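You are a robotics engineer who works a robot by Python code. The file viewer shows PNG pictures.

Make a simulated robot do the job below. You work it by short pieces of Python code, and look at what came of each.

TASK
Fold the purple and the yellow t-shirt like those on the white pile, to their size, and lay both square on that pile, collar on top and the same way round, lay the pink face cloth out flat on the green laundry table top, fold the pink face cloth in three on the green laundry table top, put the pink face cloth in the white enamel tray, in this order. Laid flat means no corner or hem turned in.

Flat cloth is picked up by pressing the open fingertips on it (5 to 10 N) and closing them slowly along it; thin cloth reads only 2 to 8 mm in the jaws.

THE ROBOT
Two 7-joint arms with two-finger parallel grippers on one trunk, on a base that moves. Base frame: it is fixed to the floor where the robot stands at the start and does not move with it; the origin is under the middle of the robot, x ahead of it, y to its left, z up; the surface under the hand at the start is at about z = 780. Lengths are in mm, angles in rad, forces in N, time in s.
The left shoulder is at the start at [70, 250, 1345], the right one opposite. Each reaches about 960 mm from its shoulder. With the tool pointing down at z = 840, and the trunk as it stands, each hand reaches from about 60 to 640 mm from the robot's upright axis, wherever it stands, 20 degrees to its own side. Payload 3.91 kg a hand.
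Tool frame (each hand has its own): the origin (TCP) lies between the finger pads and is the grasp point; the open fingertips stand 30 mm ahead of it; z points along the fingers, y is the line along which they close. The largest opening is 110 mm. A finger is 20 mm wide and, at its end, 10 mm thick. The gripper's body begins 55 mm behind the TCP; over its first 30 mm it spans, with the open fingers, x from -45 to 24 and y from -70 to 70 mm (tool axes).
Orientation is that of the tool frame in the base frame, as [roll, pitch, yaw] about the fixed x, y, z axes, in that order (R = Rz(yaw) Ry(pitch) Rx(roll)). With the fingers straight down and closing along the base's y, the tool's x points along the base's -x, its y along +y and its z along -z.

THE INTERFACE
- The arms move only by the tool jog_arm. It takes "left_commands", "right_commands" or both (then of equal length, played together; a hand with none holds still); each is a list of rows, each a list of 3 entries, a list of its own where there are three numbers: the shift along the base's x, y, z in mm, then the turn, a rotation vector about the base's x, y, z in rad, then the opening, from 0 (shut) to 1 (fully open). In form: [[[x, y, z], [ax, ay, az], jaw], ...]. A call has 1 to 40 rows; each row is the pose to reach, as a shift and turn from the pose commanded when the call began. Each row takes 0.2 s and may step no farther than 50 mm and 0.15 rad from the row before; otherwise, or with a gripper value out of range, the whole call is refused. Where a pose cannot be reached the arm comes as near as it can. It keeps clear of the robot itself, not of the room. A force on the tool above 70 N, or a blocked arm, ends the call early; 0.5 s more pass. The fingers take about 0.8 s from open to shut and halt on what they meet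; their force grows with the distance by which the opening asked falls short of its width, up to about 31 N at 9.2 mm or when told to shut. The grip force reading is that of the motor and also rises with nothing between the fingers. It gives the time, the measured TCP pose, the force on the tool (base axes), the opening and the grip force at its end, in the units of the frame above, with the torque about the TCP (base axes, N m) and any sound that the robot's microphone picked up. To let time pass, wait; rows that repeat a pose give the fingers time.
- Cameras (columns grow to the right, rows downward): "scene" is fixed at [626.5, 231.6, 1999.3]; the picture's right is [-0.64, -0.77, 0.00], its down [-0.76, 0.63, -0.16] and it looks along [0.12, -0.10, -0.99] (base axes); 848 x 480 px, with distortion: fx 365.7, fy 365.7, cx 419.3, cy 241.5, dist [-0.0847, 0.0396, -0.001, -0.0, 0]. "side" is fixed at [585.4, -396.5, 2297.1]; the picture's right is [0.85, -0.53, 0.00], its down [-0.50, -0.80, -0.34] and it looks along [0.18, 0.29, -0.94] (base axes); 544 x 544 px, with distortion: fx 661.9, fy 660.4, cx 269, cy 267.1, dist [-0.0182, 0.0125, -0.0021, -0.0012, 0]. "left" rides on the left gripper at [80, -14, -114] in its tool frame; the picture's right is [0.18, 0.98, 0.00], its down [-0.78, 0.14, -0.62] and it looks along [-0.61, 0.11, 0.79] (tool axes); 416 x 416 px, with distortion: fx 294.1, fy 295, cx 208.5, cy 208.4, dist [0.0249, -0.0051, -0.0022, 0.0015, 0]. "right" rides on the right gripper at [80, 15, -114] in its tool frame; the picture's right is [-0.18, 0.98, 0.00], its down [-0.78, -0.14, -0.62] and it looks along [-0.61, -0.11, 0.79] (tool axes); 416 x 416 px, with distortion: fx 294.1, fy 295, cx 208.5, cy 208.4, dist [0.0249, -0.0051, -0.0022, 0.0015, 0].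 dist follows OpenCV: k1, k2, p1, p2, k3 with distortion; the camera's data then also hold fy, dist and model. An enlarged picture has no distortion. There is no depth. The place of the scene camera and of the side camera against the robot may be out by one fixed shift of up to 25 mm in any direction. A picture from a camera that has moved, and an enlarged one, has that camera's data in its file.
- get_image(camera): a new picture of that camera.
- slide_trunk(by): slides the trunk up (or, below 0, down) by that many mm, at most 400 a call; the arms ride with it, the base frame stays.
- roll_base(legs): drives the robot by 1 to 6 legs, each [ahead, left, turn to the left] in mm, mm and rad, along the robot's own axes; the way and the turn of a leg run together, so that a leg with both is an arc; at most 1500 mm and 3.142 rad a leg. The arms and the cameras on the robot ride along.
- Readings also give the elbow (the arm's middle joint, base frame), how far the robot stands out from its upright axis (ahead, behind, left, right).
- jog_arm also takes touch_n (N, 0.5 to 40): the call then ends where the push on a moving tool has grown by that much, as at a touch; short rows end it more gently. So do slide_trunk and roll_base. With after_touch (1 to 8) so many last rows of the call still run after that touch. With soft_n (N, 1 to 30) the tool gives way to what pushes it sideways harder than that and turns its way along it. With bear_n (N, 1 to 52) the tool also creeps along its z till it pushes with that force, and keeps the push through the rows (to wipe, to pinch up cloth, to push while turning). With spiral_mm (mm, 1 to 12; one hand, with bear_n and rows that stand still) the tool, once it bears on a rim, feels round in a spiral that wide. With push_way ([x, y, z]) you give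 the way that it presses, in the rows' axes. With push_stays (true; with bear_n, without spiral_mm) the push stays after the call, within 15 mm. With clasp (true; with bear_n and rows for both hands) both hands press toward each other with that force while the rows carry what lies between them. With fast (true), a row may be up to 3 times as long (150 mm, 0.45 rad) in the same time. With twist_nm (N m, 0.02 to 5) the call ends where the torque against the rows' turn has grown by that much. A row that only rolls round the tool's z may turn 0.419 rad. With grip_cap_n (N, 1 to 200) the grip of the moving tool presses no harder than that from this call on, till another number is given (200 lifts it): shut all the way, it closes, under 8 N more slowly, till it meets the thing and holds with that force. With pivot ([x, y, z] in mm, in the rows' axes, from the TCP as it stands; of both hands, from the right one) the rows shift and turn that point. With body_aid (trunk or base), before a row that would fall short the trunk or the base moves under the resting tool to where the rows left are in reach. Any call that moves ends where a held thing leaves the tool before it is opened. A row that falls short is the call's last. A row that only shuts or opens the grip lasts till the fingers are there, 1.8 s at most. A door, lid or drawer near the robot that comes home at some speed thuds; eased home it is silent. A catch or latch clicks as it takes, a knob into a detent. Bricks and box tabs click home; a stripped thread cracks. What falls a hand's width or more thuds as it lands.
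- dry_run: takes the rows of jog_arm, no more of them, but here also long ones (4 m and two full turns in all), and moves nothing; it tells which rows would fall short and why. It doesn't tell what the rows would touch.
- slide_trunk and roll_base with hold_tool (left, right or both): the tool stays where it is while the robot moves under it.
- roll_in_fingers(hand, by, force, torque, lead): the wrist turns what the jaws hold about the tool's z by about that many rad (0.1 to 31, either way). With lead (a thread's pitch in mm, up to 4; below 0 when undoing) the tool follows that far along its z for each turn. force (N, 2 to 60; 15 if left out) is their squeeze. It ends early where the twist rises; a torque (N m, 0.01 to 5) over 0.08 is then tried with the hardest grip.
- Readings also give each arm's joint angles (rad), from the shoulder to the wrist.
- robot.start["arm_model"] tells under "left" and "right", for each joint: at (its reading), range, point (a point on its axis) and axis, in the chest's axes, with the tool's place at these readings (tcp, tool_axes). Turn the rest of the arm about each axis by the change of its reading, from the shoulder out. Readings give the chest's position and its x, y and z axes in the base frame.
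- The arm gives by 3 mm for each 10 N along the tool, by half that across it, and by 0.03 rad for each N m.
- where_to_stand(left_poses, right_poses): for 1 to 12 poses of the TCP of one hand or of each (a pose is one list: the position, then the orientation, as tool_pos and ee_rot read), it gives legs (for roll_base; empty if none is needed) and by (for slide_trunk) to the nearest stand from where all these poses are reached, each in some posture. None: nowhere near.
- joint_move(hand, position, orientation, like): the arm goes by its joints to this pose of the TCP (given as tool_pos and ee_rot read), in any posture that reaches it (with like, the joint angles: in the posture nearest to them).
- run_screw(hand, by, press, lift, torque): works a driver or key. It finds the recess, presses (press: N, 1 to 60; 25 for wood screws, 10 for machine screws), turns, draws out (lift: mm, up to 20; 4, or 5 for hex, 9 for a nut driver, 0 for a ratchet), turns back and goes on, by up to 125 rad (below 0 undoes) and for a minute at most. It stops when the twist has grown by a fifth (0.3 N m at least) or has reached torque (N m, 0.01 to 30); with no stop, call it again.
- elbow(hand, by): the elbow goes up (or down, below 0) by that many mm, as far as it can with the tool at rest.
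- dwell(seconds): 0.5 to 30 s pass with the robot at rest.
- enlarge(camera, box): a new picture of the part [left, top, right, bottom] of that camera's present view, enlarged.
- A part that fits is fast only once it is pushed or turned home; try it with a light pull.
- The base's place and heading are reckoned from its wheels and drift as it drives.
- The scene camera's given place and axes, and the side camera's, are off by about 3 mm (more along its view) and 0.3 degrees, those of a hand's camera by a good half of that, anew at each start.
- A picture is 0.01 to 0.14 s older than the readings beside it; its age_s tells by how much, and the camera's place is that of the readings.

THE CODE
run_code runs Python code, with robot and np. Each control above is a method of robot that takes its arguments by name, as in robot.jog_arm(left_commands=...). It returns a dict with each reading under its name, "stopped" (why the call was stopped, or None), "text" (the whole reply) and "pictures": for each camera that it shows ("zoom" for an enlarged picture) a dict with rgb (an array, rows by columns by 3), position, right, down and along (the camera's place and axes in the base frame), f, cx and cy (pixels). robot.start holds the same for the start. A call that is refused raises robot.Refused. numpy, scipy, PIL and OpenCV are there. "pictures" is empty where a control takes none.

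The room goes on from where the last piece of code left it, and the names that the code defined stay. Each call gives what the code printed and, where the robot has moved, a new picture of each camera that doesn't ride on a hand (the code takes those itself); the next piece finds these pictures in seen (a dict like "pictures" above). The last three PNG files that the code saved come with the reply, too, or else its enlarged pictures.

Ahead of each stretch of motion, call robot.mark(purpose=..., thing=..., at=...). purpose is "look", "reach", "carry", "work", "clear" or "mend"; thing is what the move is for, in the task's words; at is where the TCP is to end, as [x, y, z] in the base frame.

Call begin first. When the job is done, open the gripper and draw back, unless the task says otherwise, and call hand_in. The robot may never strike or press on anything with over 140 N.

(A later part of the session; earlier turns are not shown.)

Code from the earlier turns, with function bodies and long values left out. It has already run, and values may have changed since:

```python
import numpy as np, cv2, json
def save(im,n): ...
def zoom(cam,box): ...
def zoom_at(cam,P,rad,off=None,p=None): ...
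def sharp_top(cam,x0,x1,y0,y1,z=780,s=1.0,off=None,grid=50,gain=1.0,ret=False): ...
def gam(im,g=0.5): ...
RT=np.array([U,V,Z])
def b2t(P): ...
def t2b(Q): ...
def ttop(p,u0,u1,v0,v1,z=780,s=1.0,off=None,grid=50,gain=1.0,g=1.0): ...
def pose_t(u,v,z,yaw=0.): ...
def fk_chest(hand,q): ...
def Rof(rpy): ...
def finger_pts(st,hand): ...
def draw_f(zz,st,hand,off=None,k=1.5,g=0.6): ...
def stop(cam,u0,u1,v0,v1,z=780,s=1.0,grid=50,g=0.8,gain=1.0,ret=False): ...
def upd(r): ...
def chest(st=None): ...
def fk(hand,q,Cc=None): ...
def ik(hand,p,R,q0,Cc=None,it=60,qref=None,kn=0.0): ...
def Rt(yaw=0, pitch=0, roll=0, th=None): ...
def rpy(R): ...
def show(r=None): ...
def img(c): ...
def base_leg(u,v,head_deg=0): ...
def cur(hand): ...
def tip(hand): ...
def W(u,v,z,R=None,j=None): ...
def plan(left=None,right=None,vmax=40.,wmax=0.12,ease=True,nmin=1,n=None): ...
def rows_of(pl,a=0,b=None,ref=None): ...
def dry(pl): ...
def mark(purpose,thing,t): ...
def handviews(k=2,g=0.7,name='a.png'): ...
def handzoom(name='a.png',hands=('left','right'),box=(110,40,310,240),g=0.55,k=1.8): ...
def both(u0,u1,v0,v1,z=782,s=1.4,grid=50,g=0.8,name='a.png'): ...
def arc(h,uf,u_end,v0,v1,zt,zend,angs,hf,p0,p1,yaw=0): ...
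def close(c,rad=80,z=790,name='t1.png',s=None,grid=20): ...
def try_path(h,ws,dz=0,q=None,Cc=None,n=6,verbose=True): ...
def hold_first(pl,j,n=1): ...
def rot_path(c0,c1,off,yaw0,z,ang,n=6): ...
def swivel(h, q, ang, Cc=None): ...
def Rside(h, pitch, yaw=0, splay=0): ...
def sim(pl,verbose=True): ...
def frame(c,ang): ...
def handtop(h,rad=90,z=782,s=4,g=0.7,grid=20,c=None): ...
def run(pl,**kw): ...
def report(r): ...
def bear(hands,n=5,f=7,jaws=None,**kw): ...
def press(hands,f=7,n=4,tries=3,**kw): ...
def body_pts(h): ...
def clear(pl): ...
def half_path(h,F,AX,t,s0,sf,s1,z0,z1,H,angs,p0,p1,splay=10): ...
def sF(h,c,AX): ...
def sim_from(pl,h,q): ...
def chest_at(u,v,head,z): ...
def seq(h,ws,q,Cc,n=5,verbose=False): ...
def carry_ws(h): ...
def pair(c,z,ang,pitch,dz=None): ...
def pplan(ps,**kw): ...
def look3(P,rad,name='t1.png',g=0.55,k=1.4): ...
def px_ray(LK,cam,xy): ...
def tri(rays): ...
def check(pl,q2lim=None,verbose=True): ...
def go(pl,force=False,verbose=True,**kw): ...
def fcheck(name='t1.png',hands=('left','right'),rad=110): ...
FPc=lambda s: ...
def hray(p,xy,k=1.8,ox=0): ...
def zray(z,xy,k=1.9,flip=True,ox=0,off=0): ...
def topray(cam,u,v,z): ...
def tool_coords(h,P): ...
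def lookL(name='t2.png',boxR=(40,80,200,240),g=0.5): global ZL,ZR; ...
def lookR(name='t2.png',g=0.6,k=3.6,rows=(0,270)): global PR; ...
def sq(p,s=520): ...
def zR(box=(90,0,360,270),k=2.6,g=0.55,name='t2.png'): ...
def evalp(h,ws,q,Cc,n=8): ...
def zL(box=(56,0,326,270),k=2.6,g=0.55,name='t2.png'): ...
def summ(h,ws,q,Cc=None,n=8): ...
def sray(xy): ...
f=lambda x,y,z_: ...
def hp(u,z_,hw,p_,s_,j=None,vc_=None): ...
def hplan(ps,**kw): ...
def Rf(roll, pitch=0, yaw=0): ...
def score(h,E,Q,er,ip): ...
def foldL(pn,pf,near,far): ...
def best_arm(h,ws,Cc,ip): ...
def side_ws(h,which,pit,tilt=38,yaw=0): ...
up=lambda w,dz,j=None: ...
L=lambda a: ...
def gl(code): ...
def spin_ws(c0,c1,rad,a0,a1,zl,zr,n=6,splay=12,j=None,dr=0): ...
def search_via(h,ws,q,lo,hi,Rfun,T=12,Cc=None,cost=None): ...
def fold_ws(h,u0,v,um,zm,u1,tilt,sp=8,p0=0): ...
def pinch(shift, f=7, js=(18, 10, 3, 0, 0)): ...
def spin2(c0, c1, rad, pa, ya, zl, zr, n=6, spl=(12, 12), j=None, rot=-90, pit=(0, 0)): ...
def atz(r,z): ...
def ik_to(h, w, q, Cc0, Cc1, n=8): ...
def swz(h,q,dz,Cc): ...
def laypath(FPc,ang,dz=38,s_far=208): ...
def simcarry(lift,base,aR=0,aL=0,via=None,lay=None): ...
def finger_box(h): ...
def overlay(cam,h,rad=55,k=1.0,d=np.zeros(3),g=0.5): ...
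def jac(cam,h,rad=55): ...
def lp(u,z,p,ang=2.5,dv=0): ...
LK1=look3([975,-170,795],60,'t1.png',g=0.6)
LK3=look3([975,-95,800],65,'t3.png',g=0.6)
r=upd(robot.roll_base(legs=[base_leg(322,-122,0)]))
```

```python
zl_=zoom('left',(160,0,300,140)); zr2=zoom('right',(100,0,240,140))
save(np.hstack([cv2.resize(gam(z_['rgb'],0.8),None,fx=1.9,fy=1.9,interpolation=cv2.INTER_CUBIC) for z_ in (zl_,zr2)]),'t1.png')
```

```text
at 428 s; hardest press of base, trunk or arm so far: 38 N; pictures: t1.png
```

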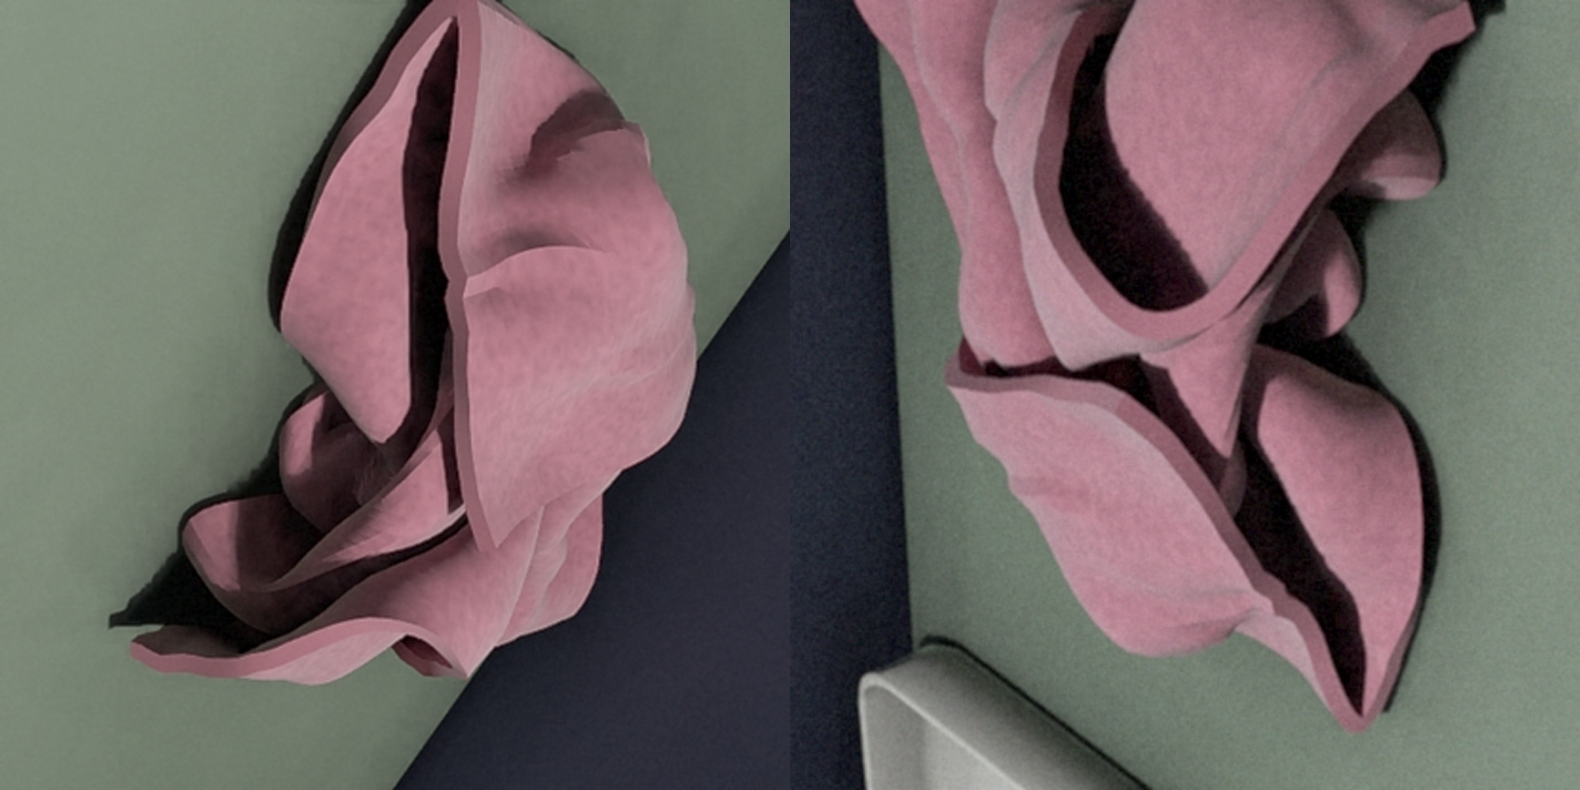

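```python
RB=Rside('right',50,30,0); zb=(RT@RB)[:,2]; yb=-(RT@RB)[:,1]; print(zb.round(2),yb.round(2))
lowtip=np.array([961.,-202,790.5]); PB=lowtip+18*yb; print(PB)
mark('reach','pink face cloth',PB)
pl=plan(right=[W(880,-225,885,Rside('right',46,30,2),36),W(*(PB-42*zb),RB,36)],left=[W(765,-60,955,Rside('left',40,12,24),30),W(750,-10,930,Rside('left',38,-5,26),36)],vmax=26,wmax=0.1)
go(pl)
zr=zR(box=(90,0,360,270),k=2.0,name='t2.png')
LK=look3([955,-200,800],60,'t1.png',g=0.6)
```

```text
[ 0.66  0.38 -0.64] [0.56 0.32 0.77]
[ 971.02006719 -196.21491151  804.28879998]
 sim left n 9 err [0.01 0.  ] elbow v 130.0 361.0 z 1103.0 wrist u< 633.0 v -88.0 97.0 q2min 0.03 q4min 1.88 |q6| 0.61 1.01 qend [-0.03  0.65 -0.81  1.9   0.31 -0.61 -0.91]
 sim right n 9 err [0.01 0.  ] elbow v -521.0 -471.0 z 1119.0 wrist u< 794.0 v -310.0 -265.0 q2min 0.29 q4min 1.17 |q6| 0.32 0.94 qend [ 0.26  0.29 -0.76  1.17  0.31 -0.32 -1.44]
  arms min axis distance 154.0
  body left zmin 939.0 u< 770.0 v -164.0 169.0 ['elbow-wall']
  body right zmin 832.0 u< 938.0 v -380.0 -163.0 []
 dry: every row is in reach
NOT RUN
at 428 s; hardest press of base, trunk or arm so far: 38 N; pictures: scene, side, t2.png, t1.png
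```

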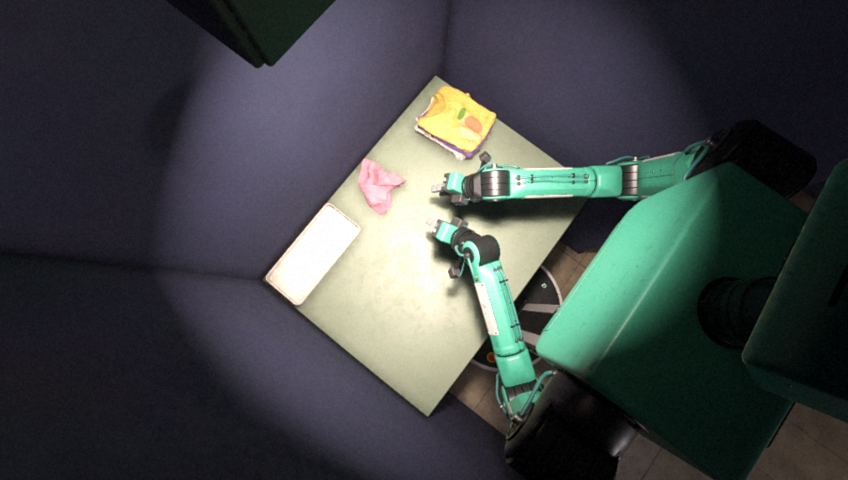

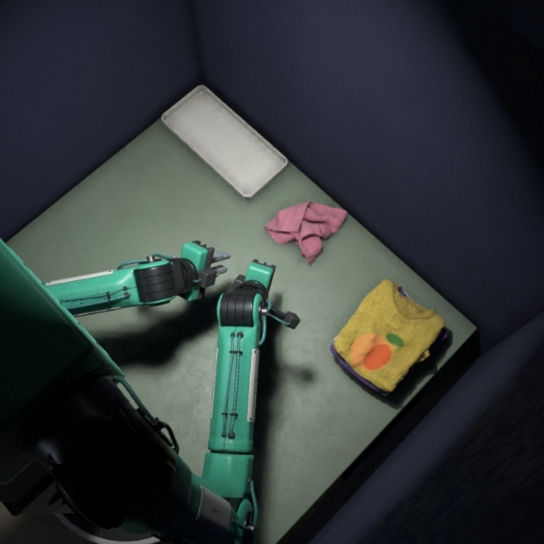

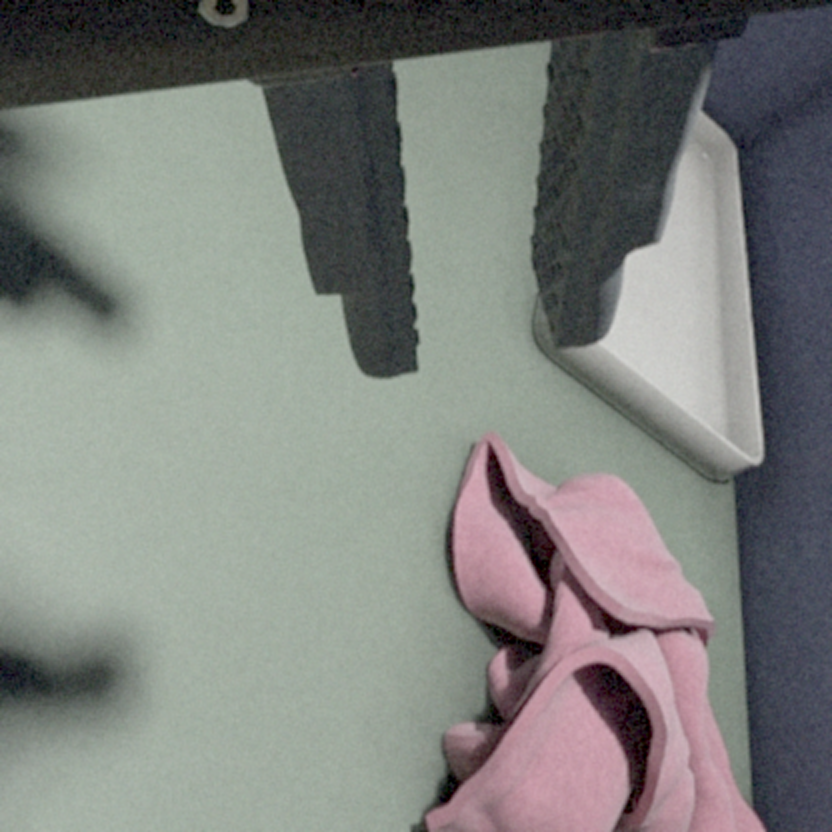

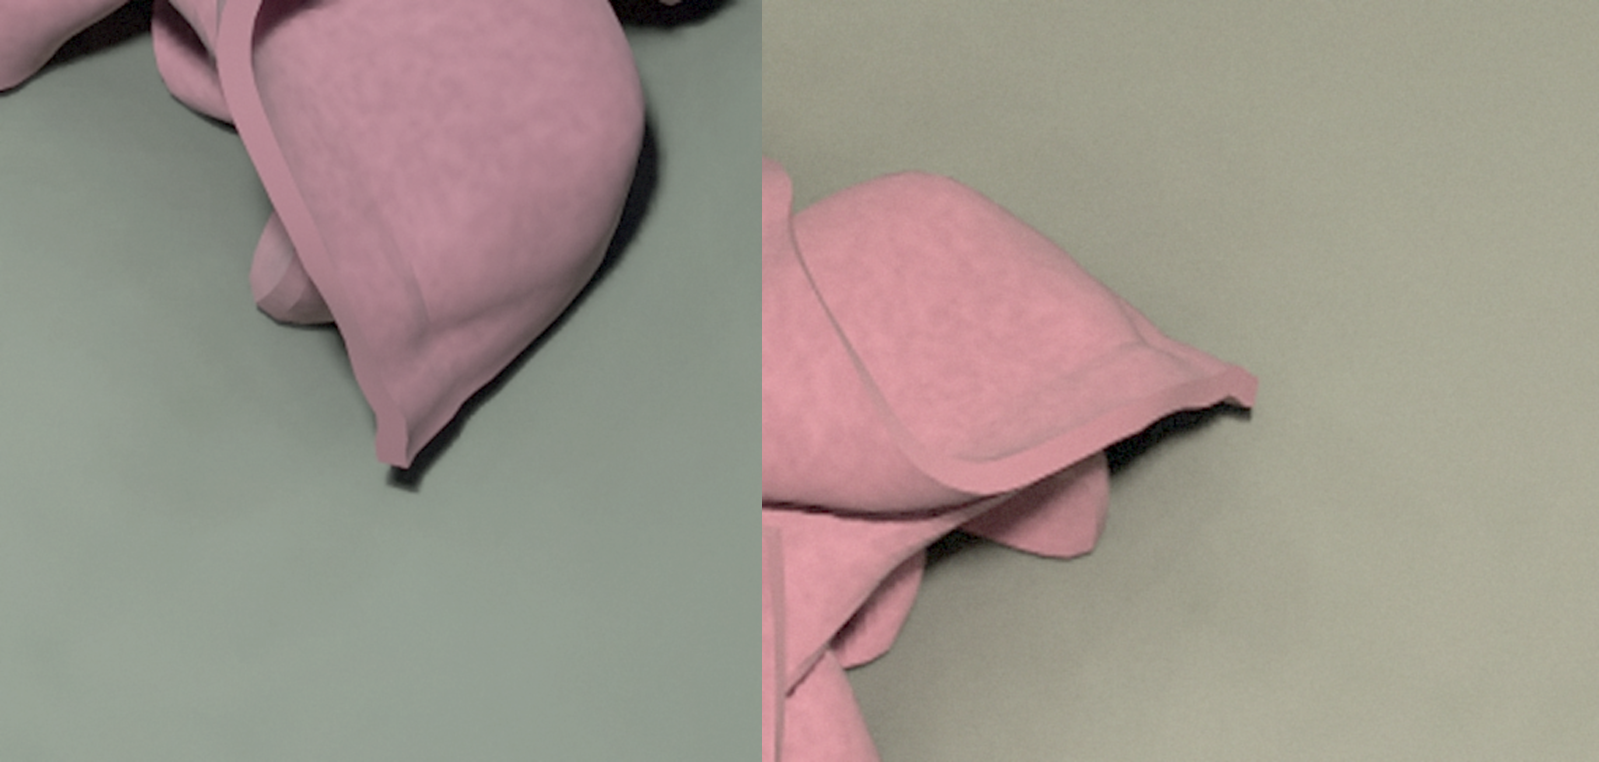

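```python
RB=Rside('right',45,30,0); zb=(RT@RB)[:,2]; yb=-(RT@RB)[:,1]
lowtip=np.array([959.,-203,790.]); PB=lowtip+18*yb; print(PB)
mark('reach','pink face cloth',PB)
pl=plan(right=[W(885,-220,885,Rside('right',43,30,0),36),W(*(PB-42*zb),RB,36)],left=[W(765,-90,965,Rside('left',40,22,22),30),W(760,-72,960,Rside('left',40,16,22),36)],vmax=26,wmax=0.1)
go(pl)
zr=zR(box=(90,0,360,270),k=2.0,name='t2.png')
LK=look3([955,-200,800],70,'t1.png',g=0.6)
```

```text
[ 970.02270384 -196.63603897  802.72792206]
 sim left n 9 err [0.02 0.  ] elbow v 123.0 204.0 z 1103.0 wrist u< 611.0 v -94.0 -29.0 q2min 0.02 q4min 1.87 |q6| 0.94 1.02 qend [-0.21  0.22 -0.66  1.94 -0.31 -0.94 -0.65]
 sim right n 9 err [0. 0.] elbow v -509.0 -470.0 z 1119.0 wrist u< 806.0 v -295.0 -262.0 q2min 0.29 q4min 1.18 |q6| 0.45 0.95 qend [ 0.29  0.29 -0.77  1.18  0.34 -0.45 -1.45]
  arms min axis distance 148.0
  body left zmin 968.0 u< 767.0 v -169.0 52.0 []
  body right zmin 843.0 u< 947.0 v -369.0 -161.0 []
 dry: every row is in reach
L tip [759.7 -71.3 960.1] z [ 0.68 -0.19 -0.71] y [0.73 0.21 0.65] w 35.6 F [-0.4 -0.4  0.3] g 0.0 elb [ 321.  205. 1109.] q [-0.21  0.22 -0.66  1.95 -0.31 -0.94 -0.64]
R tip [ 943.7 -211.   833.3] z [ 0.61  0.35 -0.71] y [-0.61 -0.36 -0.71] w 36.1 F [0.  0.6 0.8] g 0.0 elb [ 517. -472. 1130.] q [ 0.29  0.3  -0.78  1.19  0.33 -0.45 -1.43]
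t 429.9 base [ 318. -120.] 0.4 chest z 1496.3 stopped None
at 430 s; hardest press of base, trunk or arm so far: 38 N; pictures: scene, side, t2.png, t1.png
```

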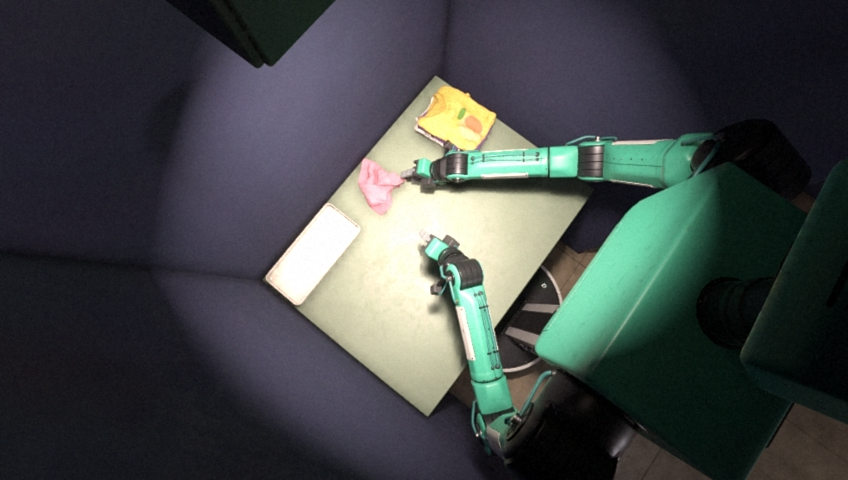

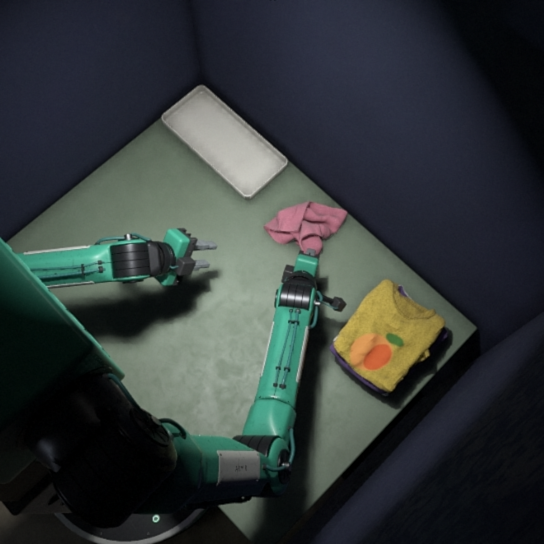

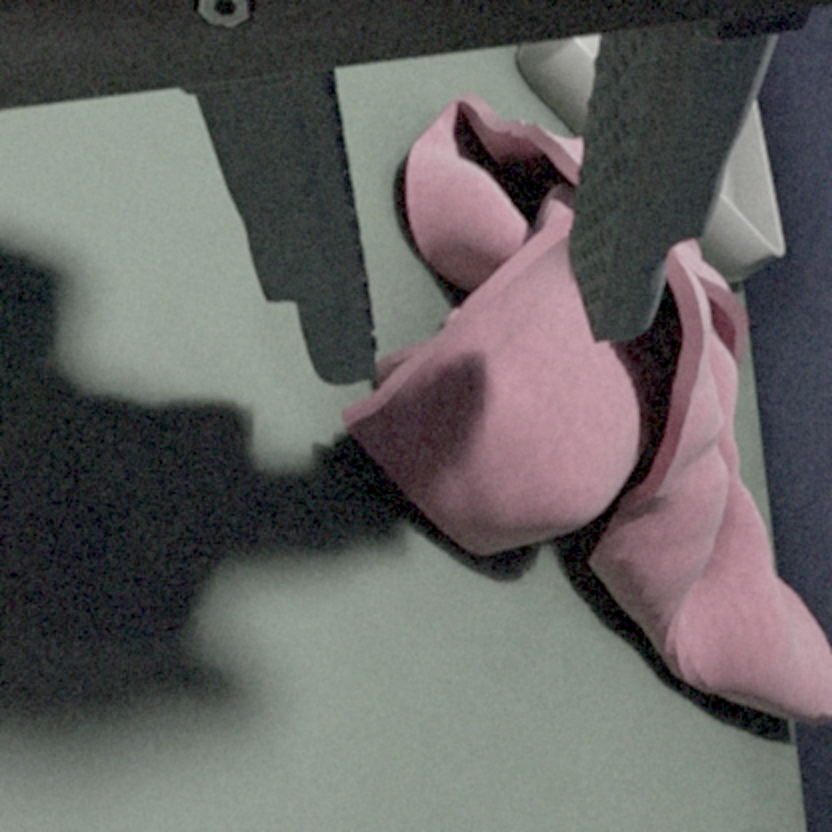

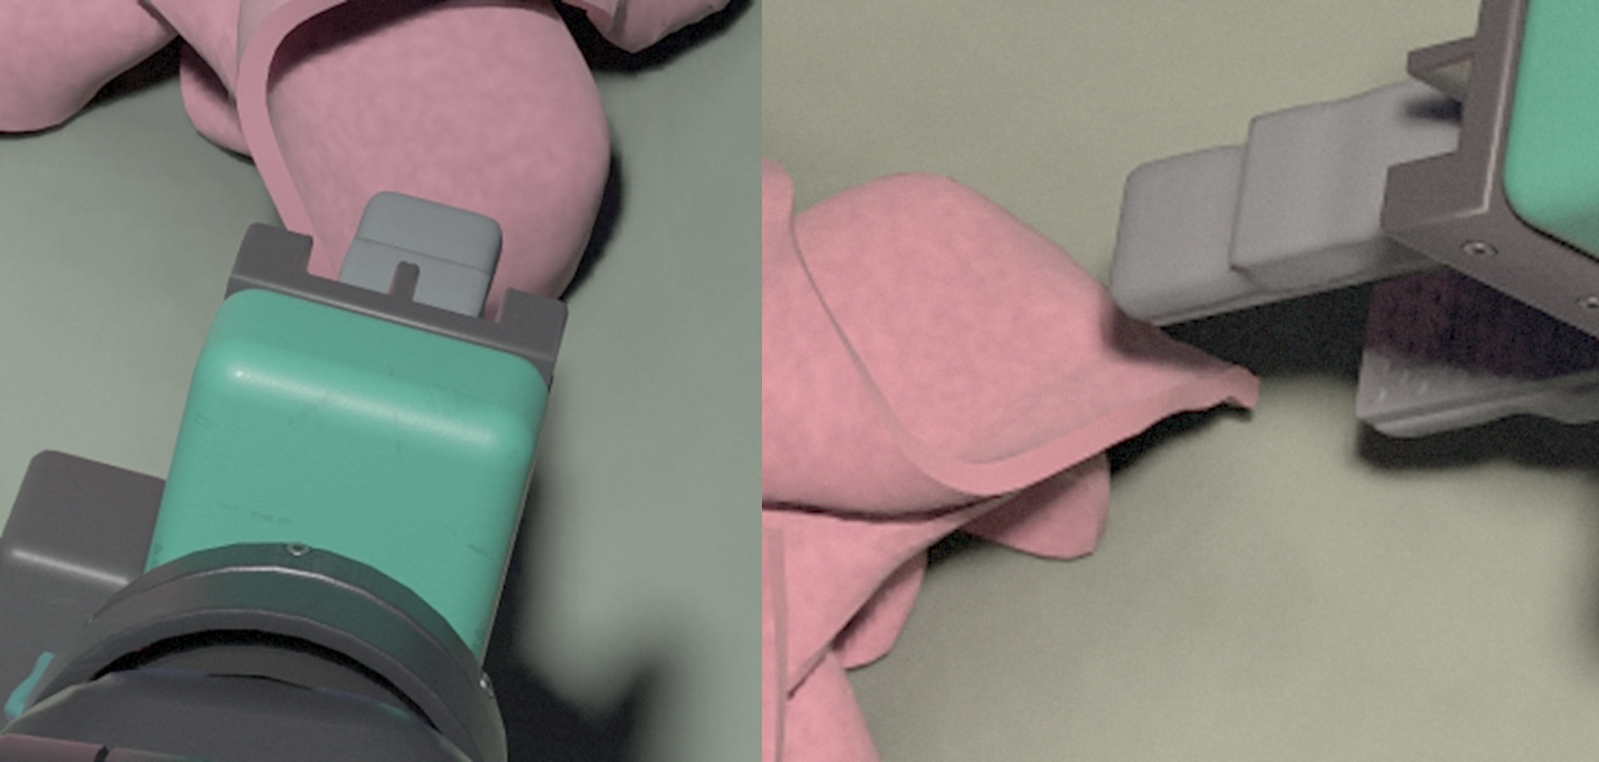

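```python
P,e=tri([px_ray(LK,'scene',(1255,386)),zray(zr,(345,417),2.0)]); print(P,e)
for z in (790,796,802): print(atz(zray(zr,(345,417),2.0),z))
p,R=cur('right')
for name,px,spx in (('B',(345,417),(1255,386)),):
    P=atz(zray(zr,px,2.0),796); print(name,(R.T@(t2b(P)-t2b(tip('right')))).round(1))
for z in (782,790): print('e2 end',atz(zray(zr,(478,553),2.0),z))
```

```text
[ 948.7 -207.2  794.7] 1.8
[ 948.8 -202.7  790. ]
[ 946.1 -208.6  796. ]
[ 943.4 -214.5  802. ]
B [-1.  24.  28.7]
e2 end [ 997.  -200.1  782. ]
e2 end [ 990.8 -207.7  790. ]
at 430 s; hardest press of base, trunk or arm so far: 38 N; pictures: none, as the robot has not moved
```

```python
t0=tip('right'); hz=np.array([0.866,0.5,0])
p1=t0-9*yb+14*zb; p2=t0-9*yb+35.5*zb; p3=p2+11*hz
pl=plan(right=[W(*p1,RB,36),W(*p2,RB,36),W(*p3,RB,36)],vmax=9)
go(pl)
zr=zR(box=(110,20,330,240),k=2.0,name='t2.png')
LK=look3([955,-200,800],70,'t1.png',g=0.6)
```

```text
sim right n 7 err [0. 0.] elbow v -470.0 -438.0 z 1130.0 wrist u< 831.0 v -289.0 -274.0 q2min 0.21 q4min 0.95 |q6| 0.33 0.44 qend [ 0.38  0.21 -0.84  0.95  0.39 -0.33 -1.47]
  body right zmin 812.0 u< 972.0 v -362.0 -162.0 []
 dry: every row is in reach
L tip [759.4 -71.5 960.2] z [ 0.68 -0.19 -0.71] y [0.74 0.21 0.64] w 35.6 F [-0.3 -0.3  0.4] g 0.1 elb [ 321.  205. 1109.] q [-0.21  0.22 -0.66  1.95 -0.31 -0.94 -0.64]
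R tip [ 969.2 -197.5  800.8] z [ 0.61  0.35 -0.71] y [-0.62 -0.35 -0.71] w 36.1 F [0.4 0.4 0.5] g 0.1 elb [ 552. -438. 1136.] q [ 0.38  0.21 -0.84  0.95  0.39 -0.33 -1.46]
t 432.3 base [ 318. -120.] 0.4 chest z 1496.3 stopped None
at 432 s; hardest press of base, trunk or arm so far: 38 N; pictures: scene, side, t2.png, t1.png
```

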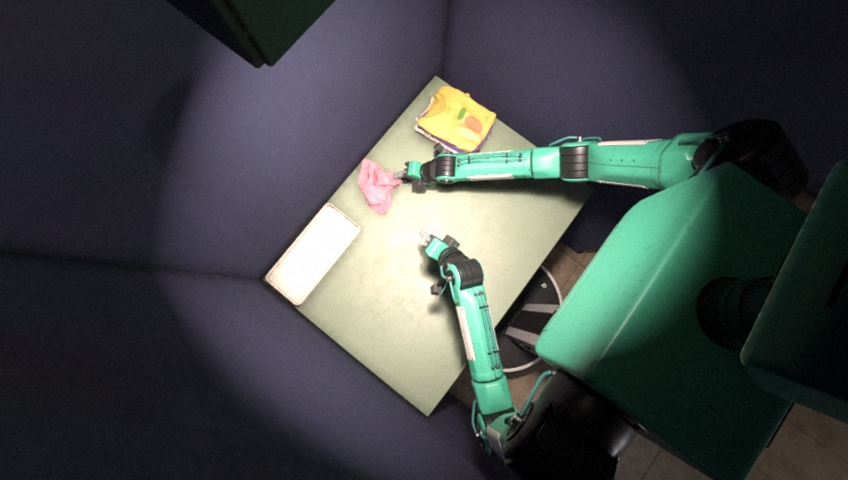

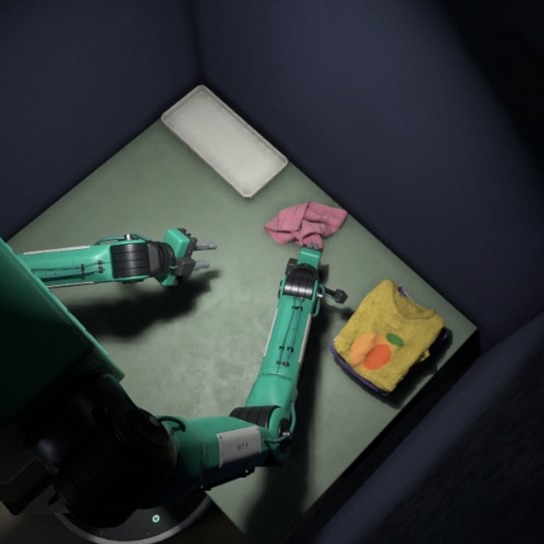

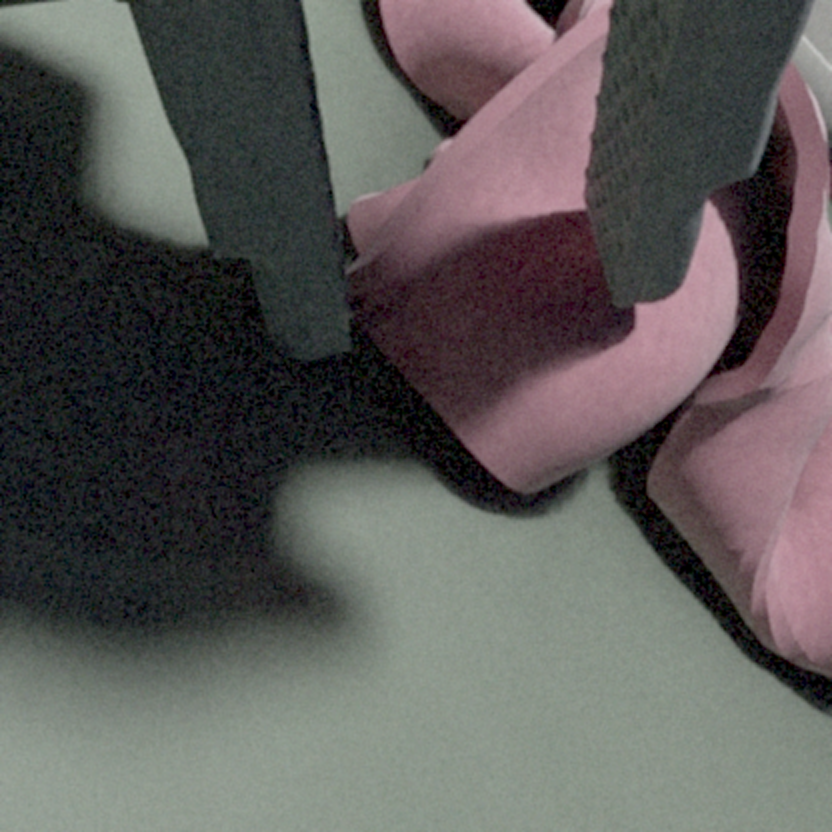

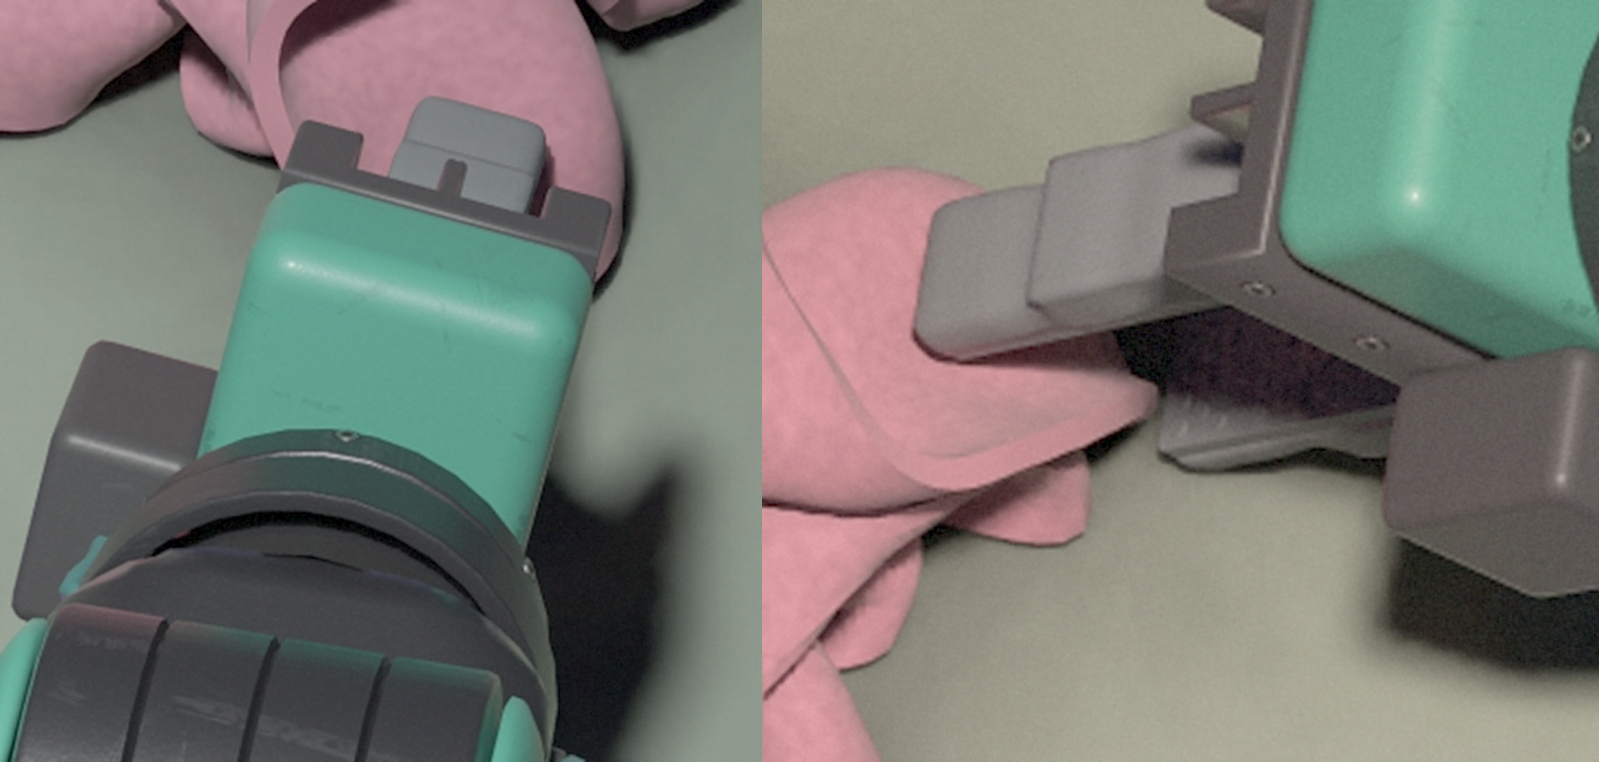

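```python
t0=tip('right')
pl=plan(right=[W(*(t0-1.5*yb+1.5*zb),RB,24),W(*(t0-3*yb+3*zb),RB,12),W(*(t0-4*yb+4*zb),RB,0)],vmax=4,ease=False,n=6)
go(pl,verbose=False)
zr=zR(box=(110,20,330,240),k=2.0,name='t2.png')
LK=look3([955,-200,800],70,'t1.png',g=0.6)
```

```text
dry: every row is in reach
L tip [759.4 -71.4 960.2] z [ 0.68 -0.19 -0.71] y [0.74 0.21 0.64] w 35.6 F [-0.  -0.2  0.2] g 0.0 elb [ 321.  205. 1109.] q [-0.21  0.22 -0.66  1.95 -0.31 -0.94 -0.64]
R tip [ 969.7 -197.4  795.6] z [ 0.61  0.36 -0.7 ] y [-0.61 -0.36 -0.71] w 3.5 F [0.2 0.6 0.8] g 29.0 elb [ 556. -437. 1138.] q [ 0.4   0.21 -0.86  0.92  0.41 -0.3  -1.47]
t 434.1 base [ 318. -120.] 0.4 chest z 1496.3 stopped None
at 434 s; hardest press of base, trunk or arm so far: 38 N; pictures: scene, side, t2.png, t1.png
```

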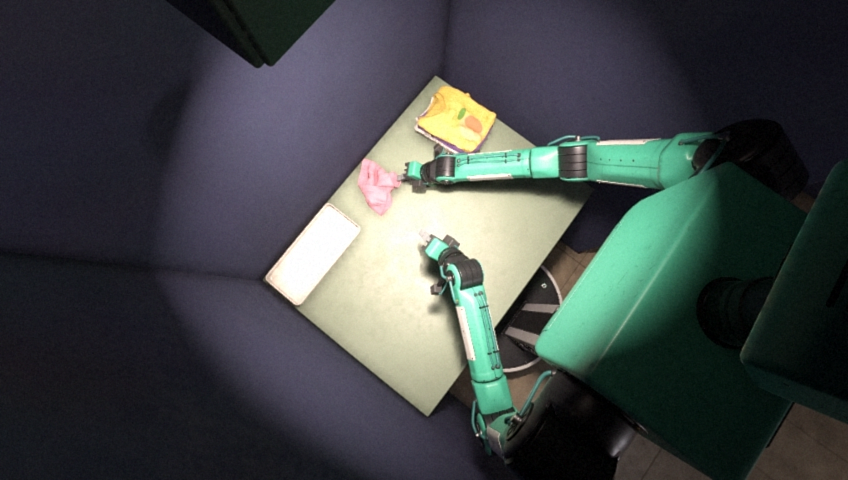

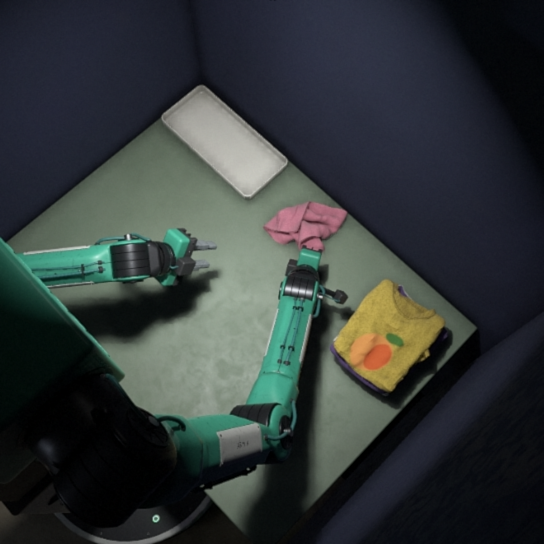

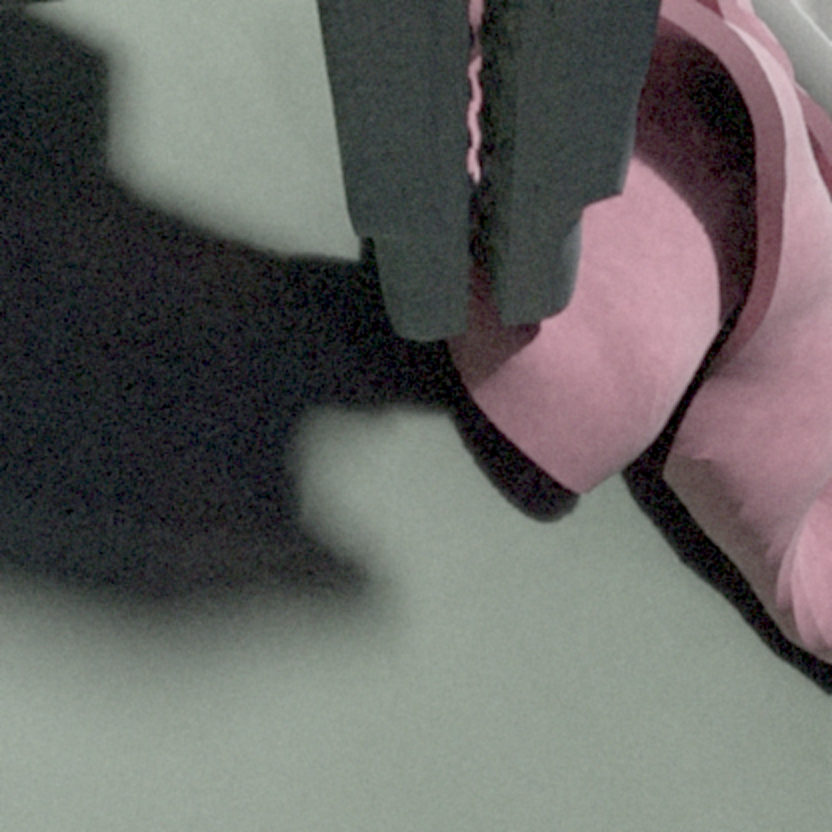

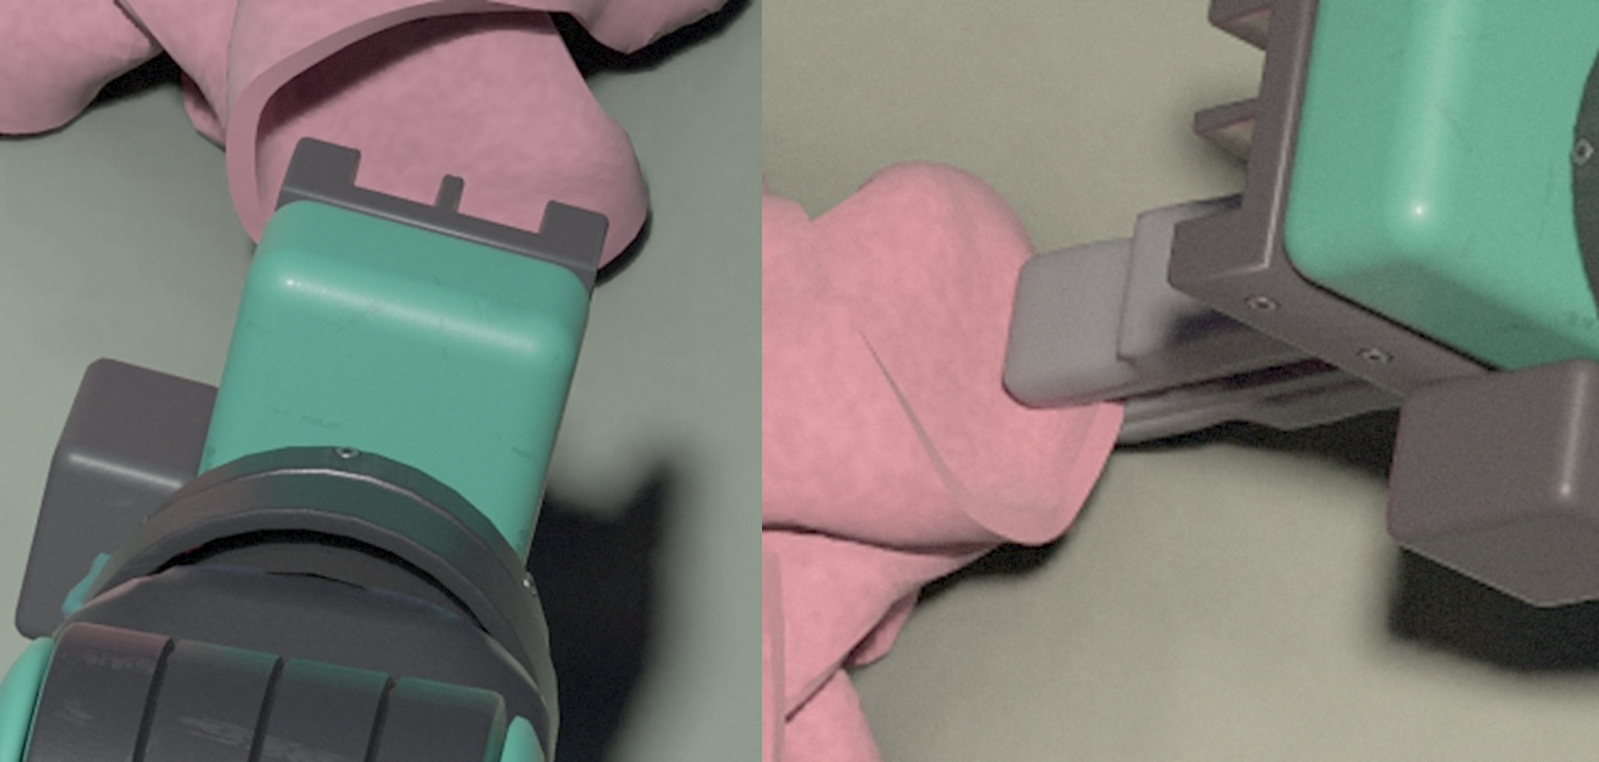

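```python
mark('carry','pink face cloth',[810,-225,1200])
pl=plan(right=[W(962,-200,850,Rside('right',43,28,0)),W(925,-210,980,Rside('right',45,22,4)),W(860,-222,1120,Rside('right',50,14,8)),W(810,-228,1205,Rside('right',55,8,10))],vmax=24,wmax=0.08)
go(pl)
handviews(1.8,0.7,'t1.png')
LK=look3([830,-215,1000],200,'t2.png',g=0.6)
```

```text
sim right n 24 err [0.01 0.  ] elbow v -526.0 -440.0 z 1127.0 wrist u< 831.0 v -291.0 -270.0 q2min 0.21 q4min 0.96 |q6| 0.34 1.32 qend [ 0.06  0.41 -0.54  2.43  0.04 -1.32 -1.03]
  body right zmin 813.0 u< 972.0 v -368.0 -163.0 []
 dry: every row is in reach
L tip [759.6 -71.5 960.2] z [ 0.68 -0.19 -0.71] y [0.74 0.21 0.64] w 35.6 F [-0.4 -0.2  0.2] g 0.0 elb [ 321.  205. 1109.] q [-0.21  0.22 -0.66  1.95 -0.31 -0.94 -0.64]
R tip [ 810.6 -228.4 1205.1] z [ 0.77  0.29 -0.57] y [-0.57 -0.08 -0.82] w 3.5 F [0.4 0.7 0.5] g 28.8 elb [ 427. -513. 1124.] q [ 0.05  0.39 -0.53  2.43  0.05 -1.32 -1.05]
t 439.4 base [ 318. -120.] 0.4 chest z 1496.3 stopped None
at 440 s; hardest press of base, trunk or arm so far: 38 N; pictures: scene, side, t1.png, t2.png
```

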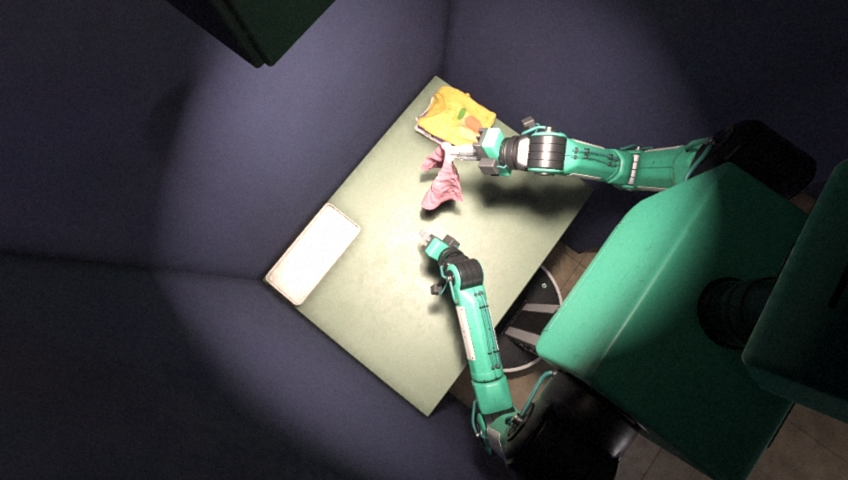

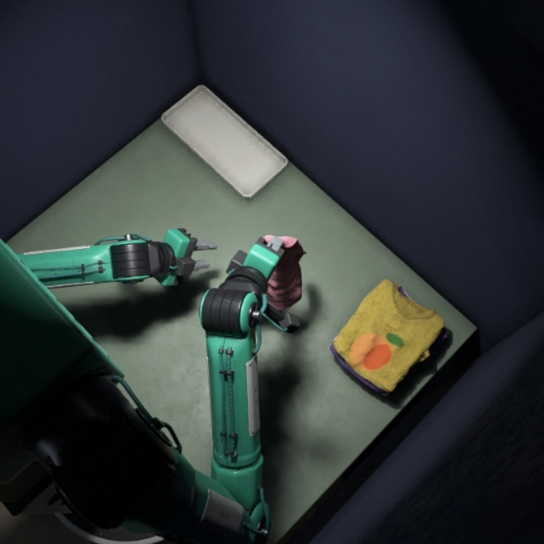

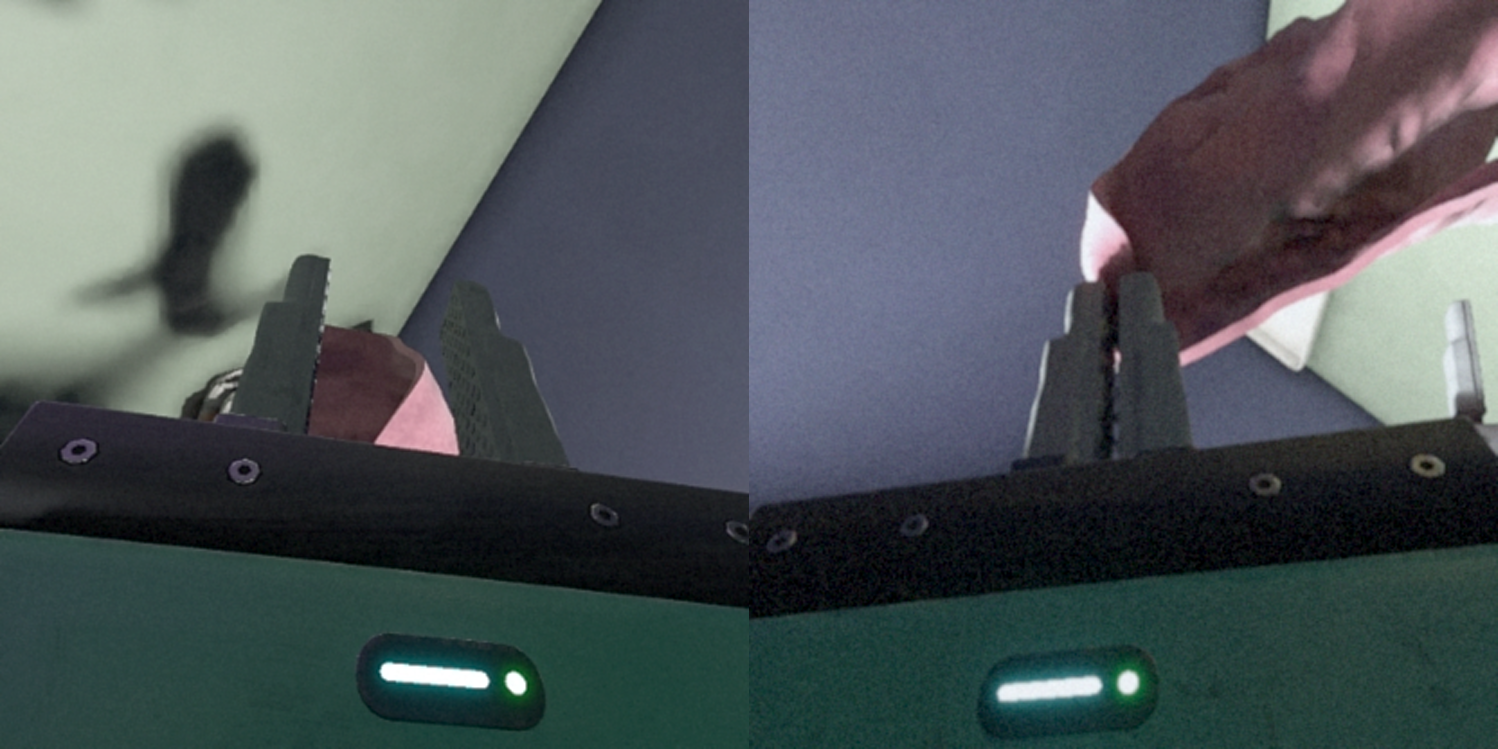

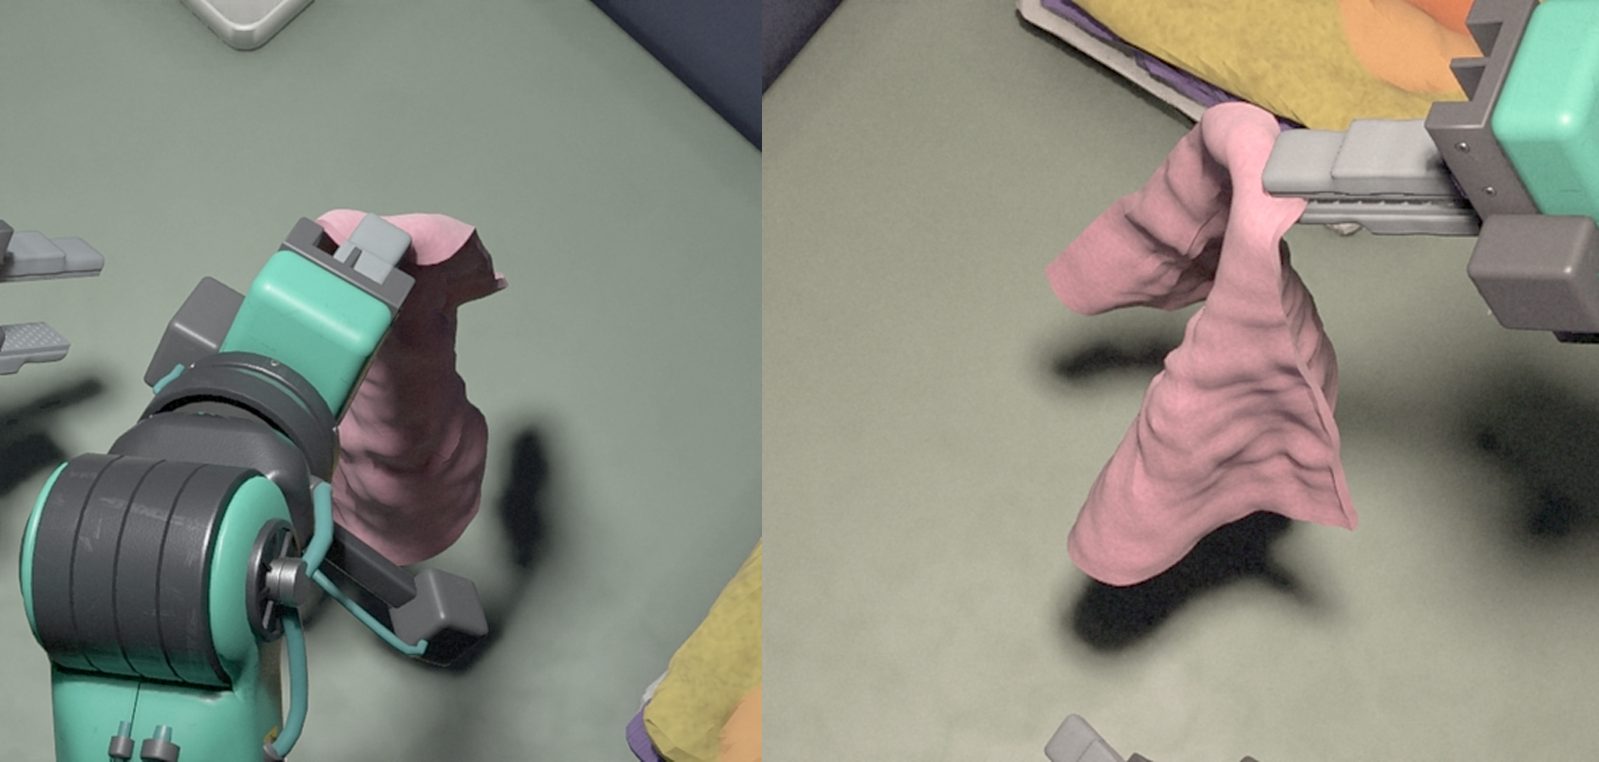

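```python
D,e=tri([px_ray(LK,'side',(506,283)),px_ray(LK,'scene',(1047,272))]); print('D',D,e,np.linalg.norm(D-tip('right')))
for z in (930,945,960,975,990): 
    C_=atz(px_ray(LK,'scene',(1354,528)),z); print(z,C_,np.linalg.norm(C_-tip('right')).round())
print('shadow C',atz(px_ray(LK,'scene',(1326,603)),780),'shadow D',atz(px_ray(LK,'scene',(1055,372)),780),atz(px_ray(LK,'side',(535,425)),780))
LKc=look3([765,-195,960],90,'t1.png',g=0.6)
a=zoom('right',(216,0,416,200)); b=zoom('left',(110,110,310,310))
save(np.hstack([cv2.resize(gam(z_['rgb'],0.6),None,fx=1.9,fy=1.9,interpolation=cv2.INTER_CUBIC) for z_ in (b,a)]),'t2.png')
```

```text
D [ 905.7 -219.8  987.7] 0.2 237.4561641822113
930 [ 741.3 -227.8  930. ] 284.0
945 [ 740.2 -223.5  945. ] 270.0
960 [ 739.1 -219.1  960. ] 256.0
975 [ 738.  -214.8  975. ] 242.0
990 [ 736.9 -210.4  990. ] 228.0
shadow C [ 740.2 -232.3  780. ] shadow D [ 919.  -242.9  780. ] [ 924.7 -237.4  780. ]
at 445 s; hardest press of base, trunk or arm so far: 38 N; pictures: t1.png, t2.png
```

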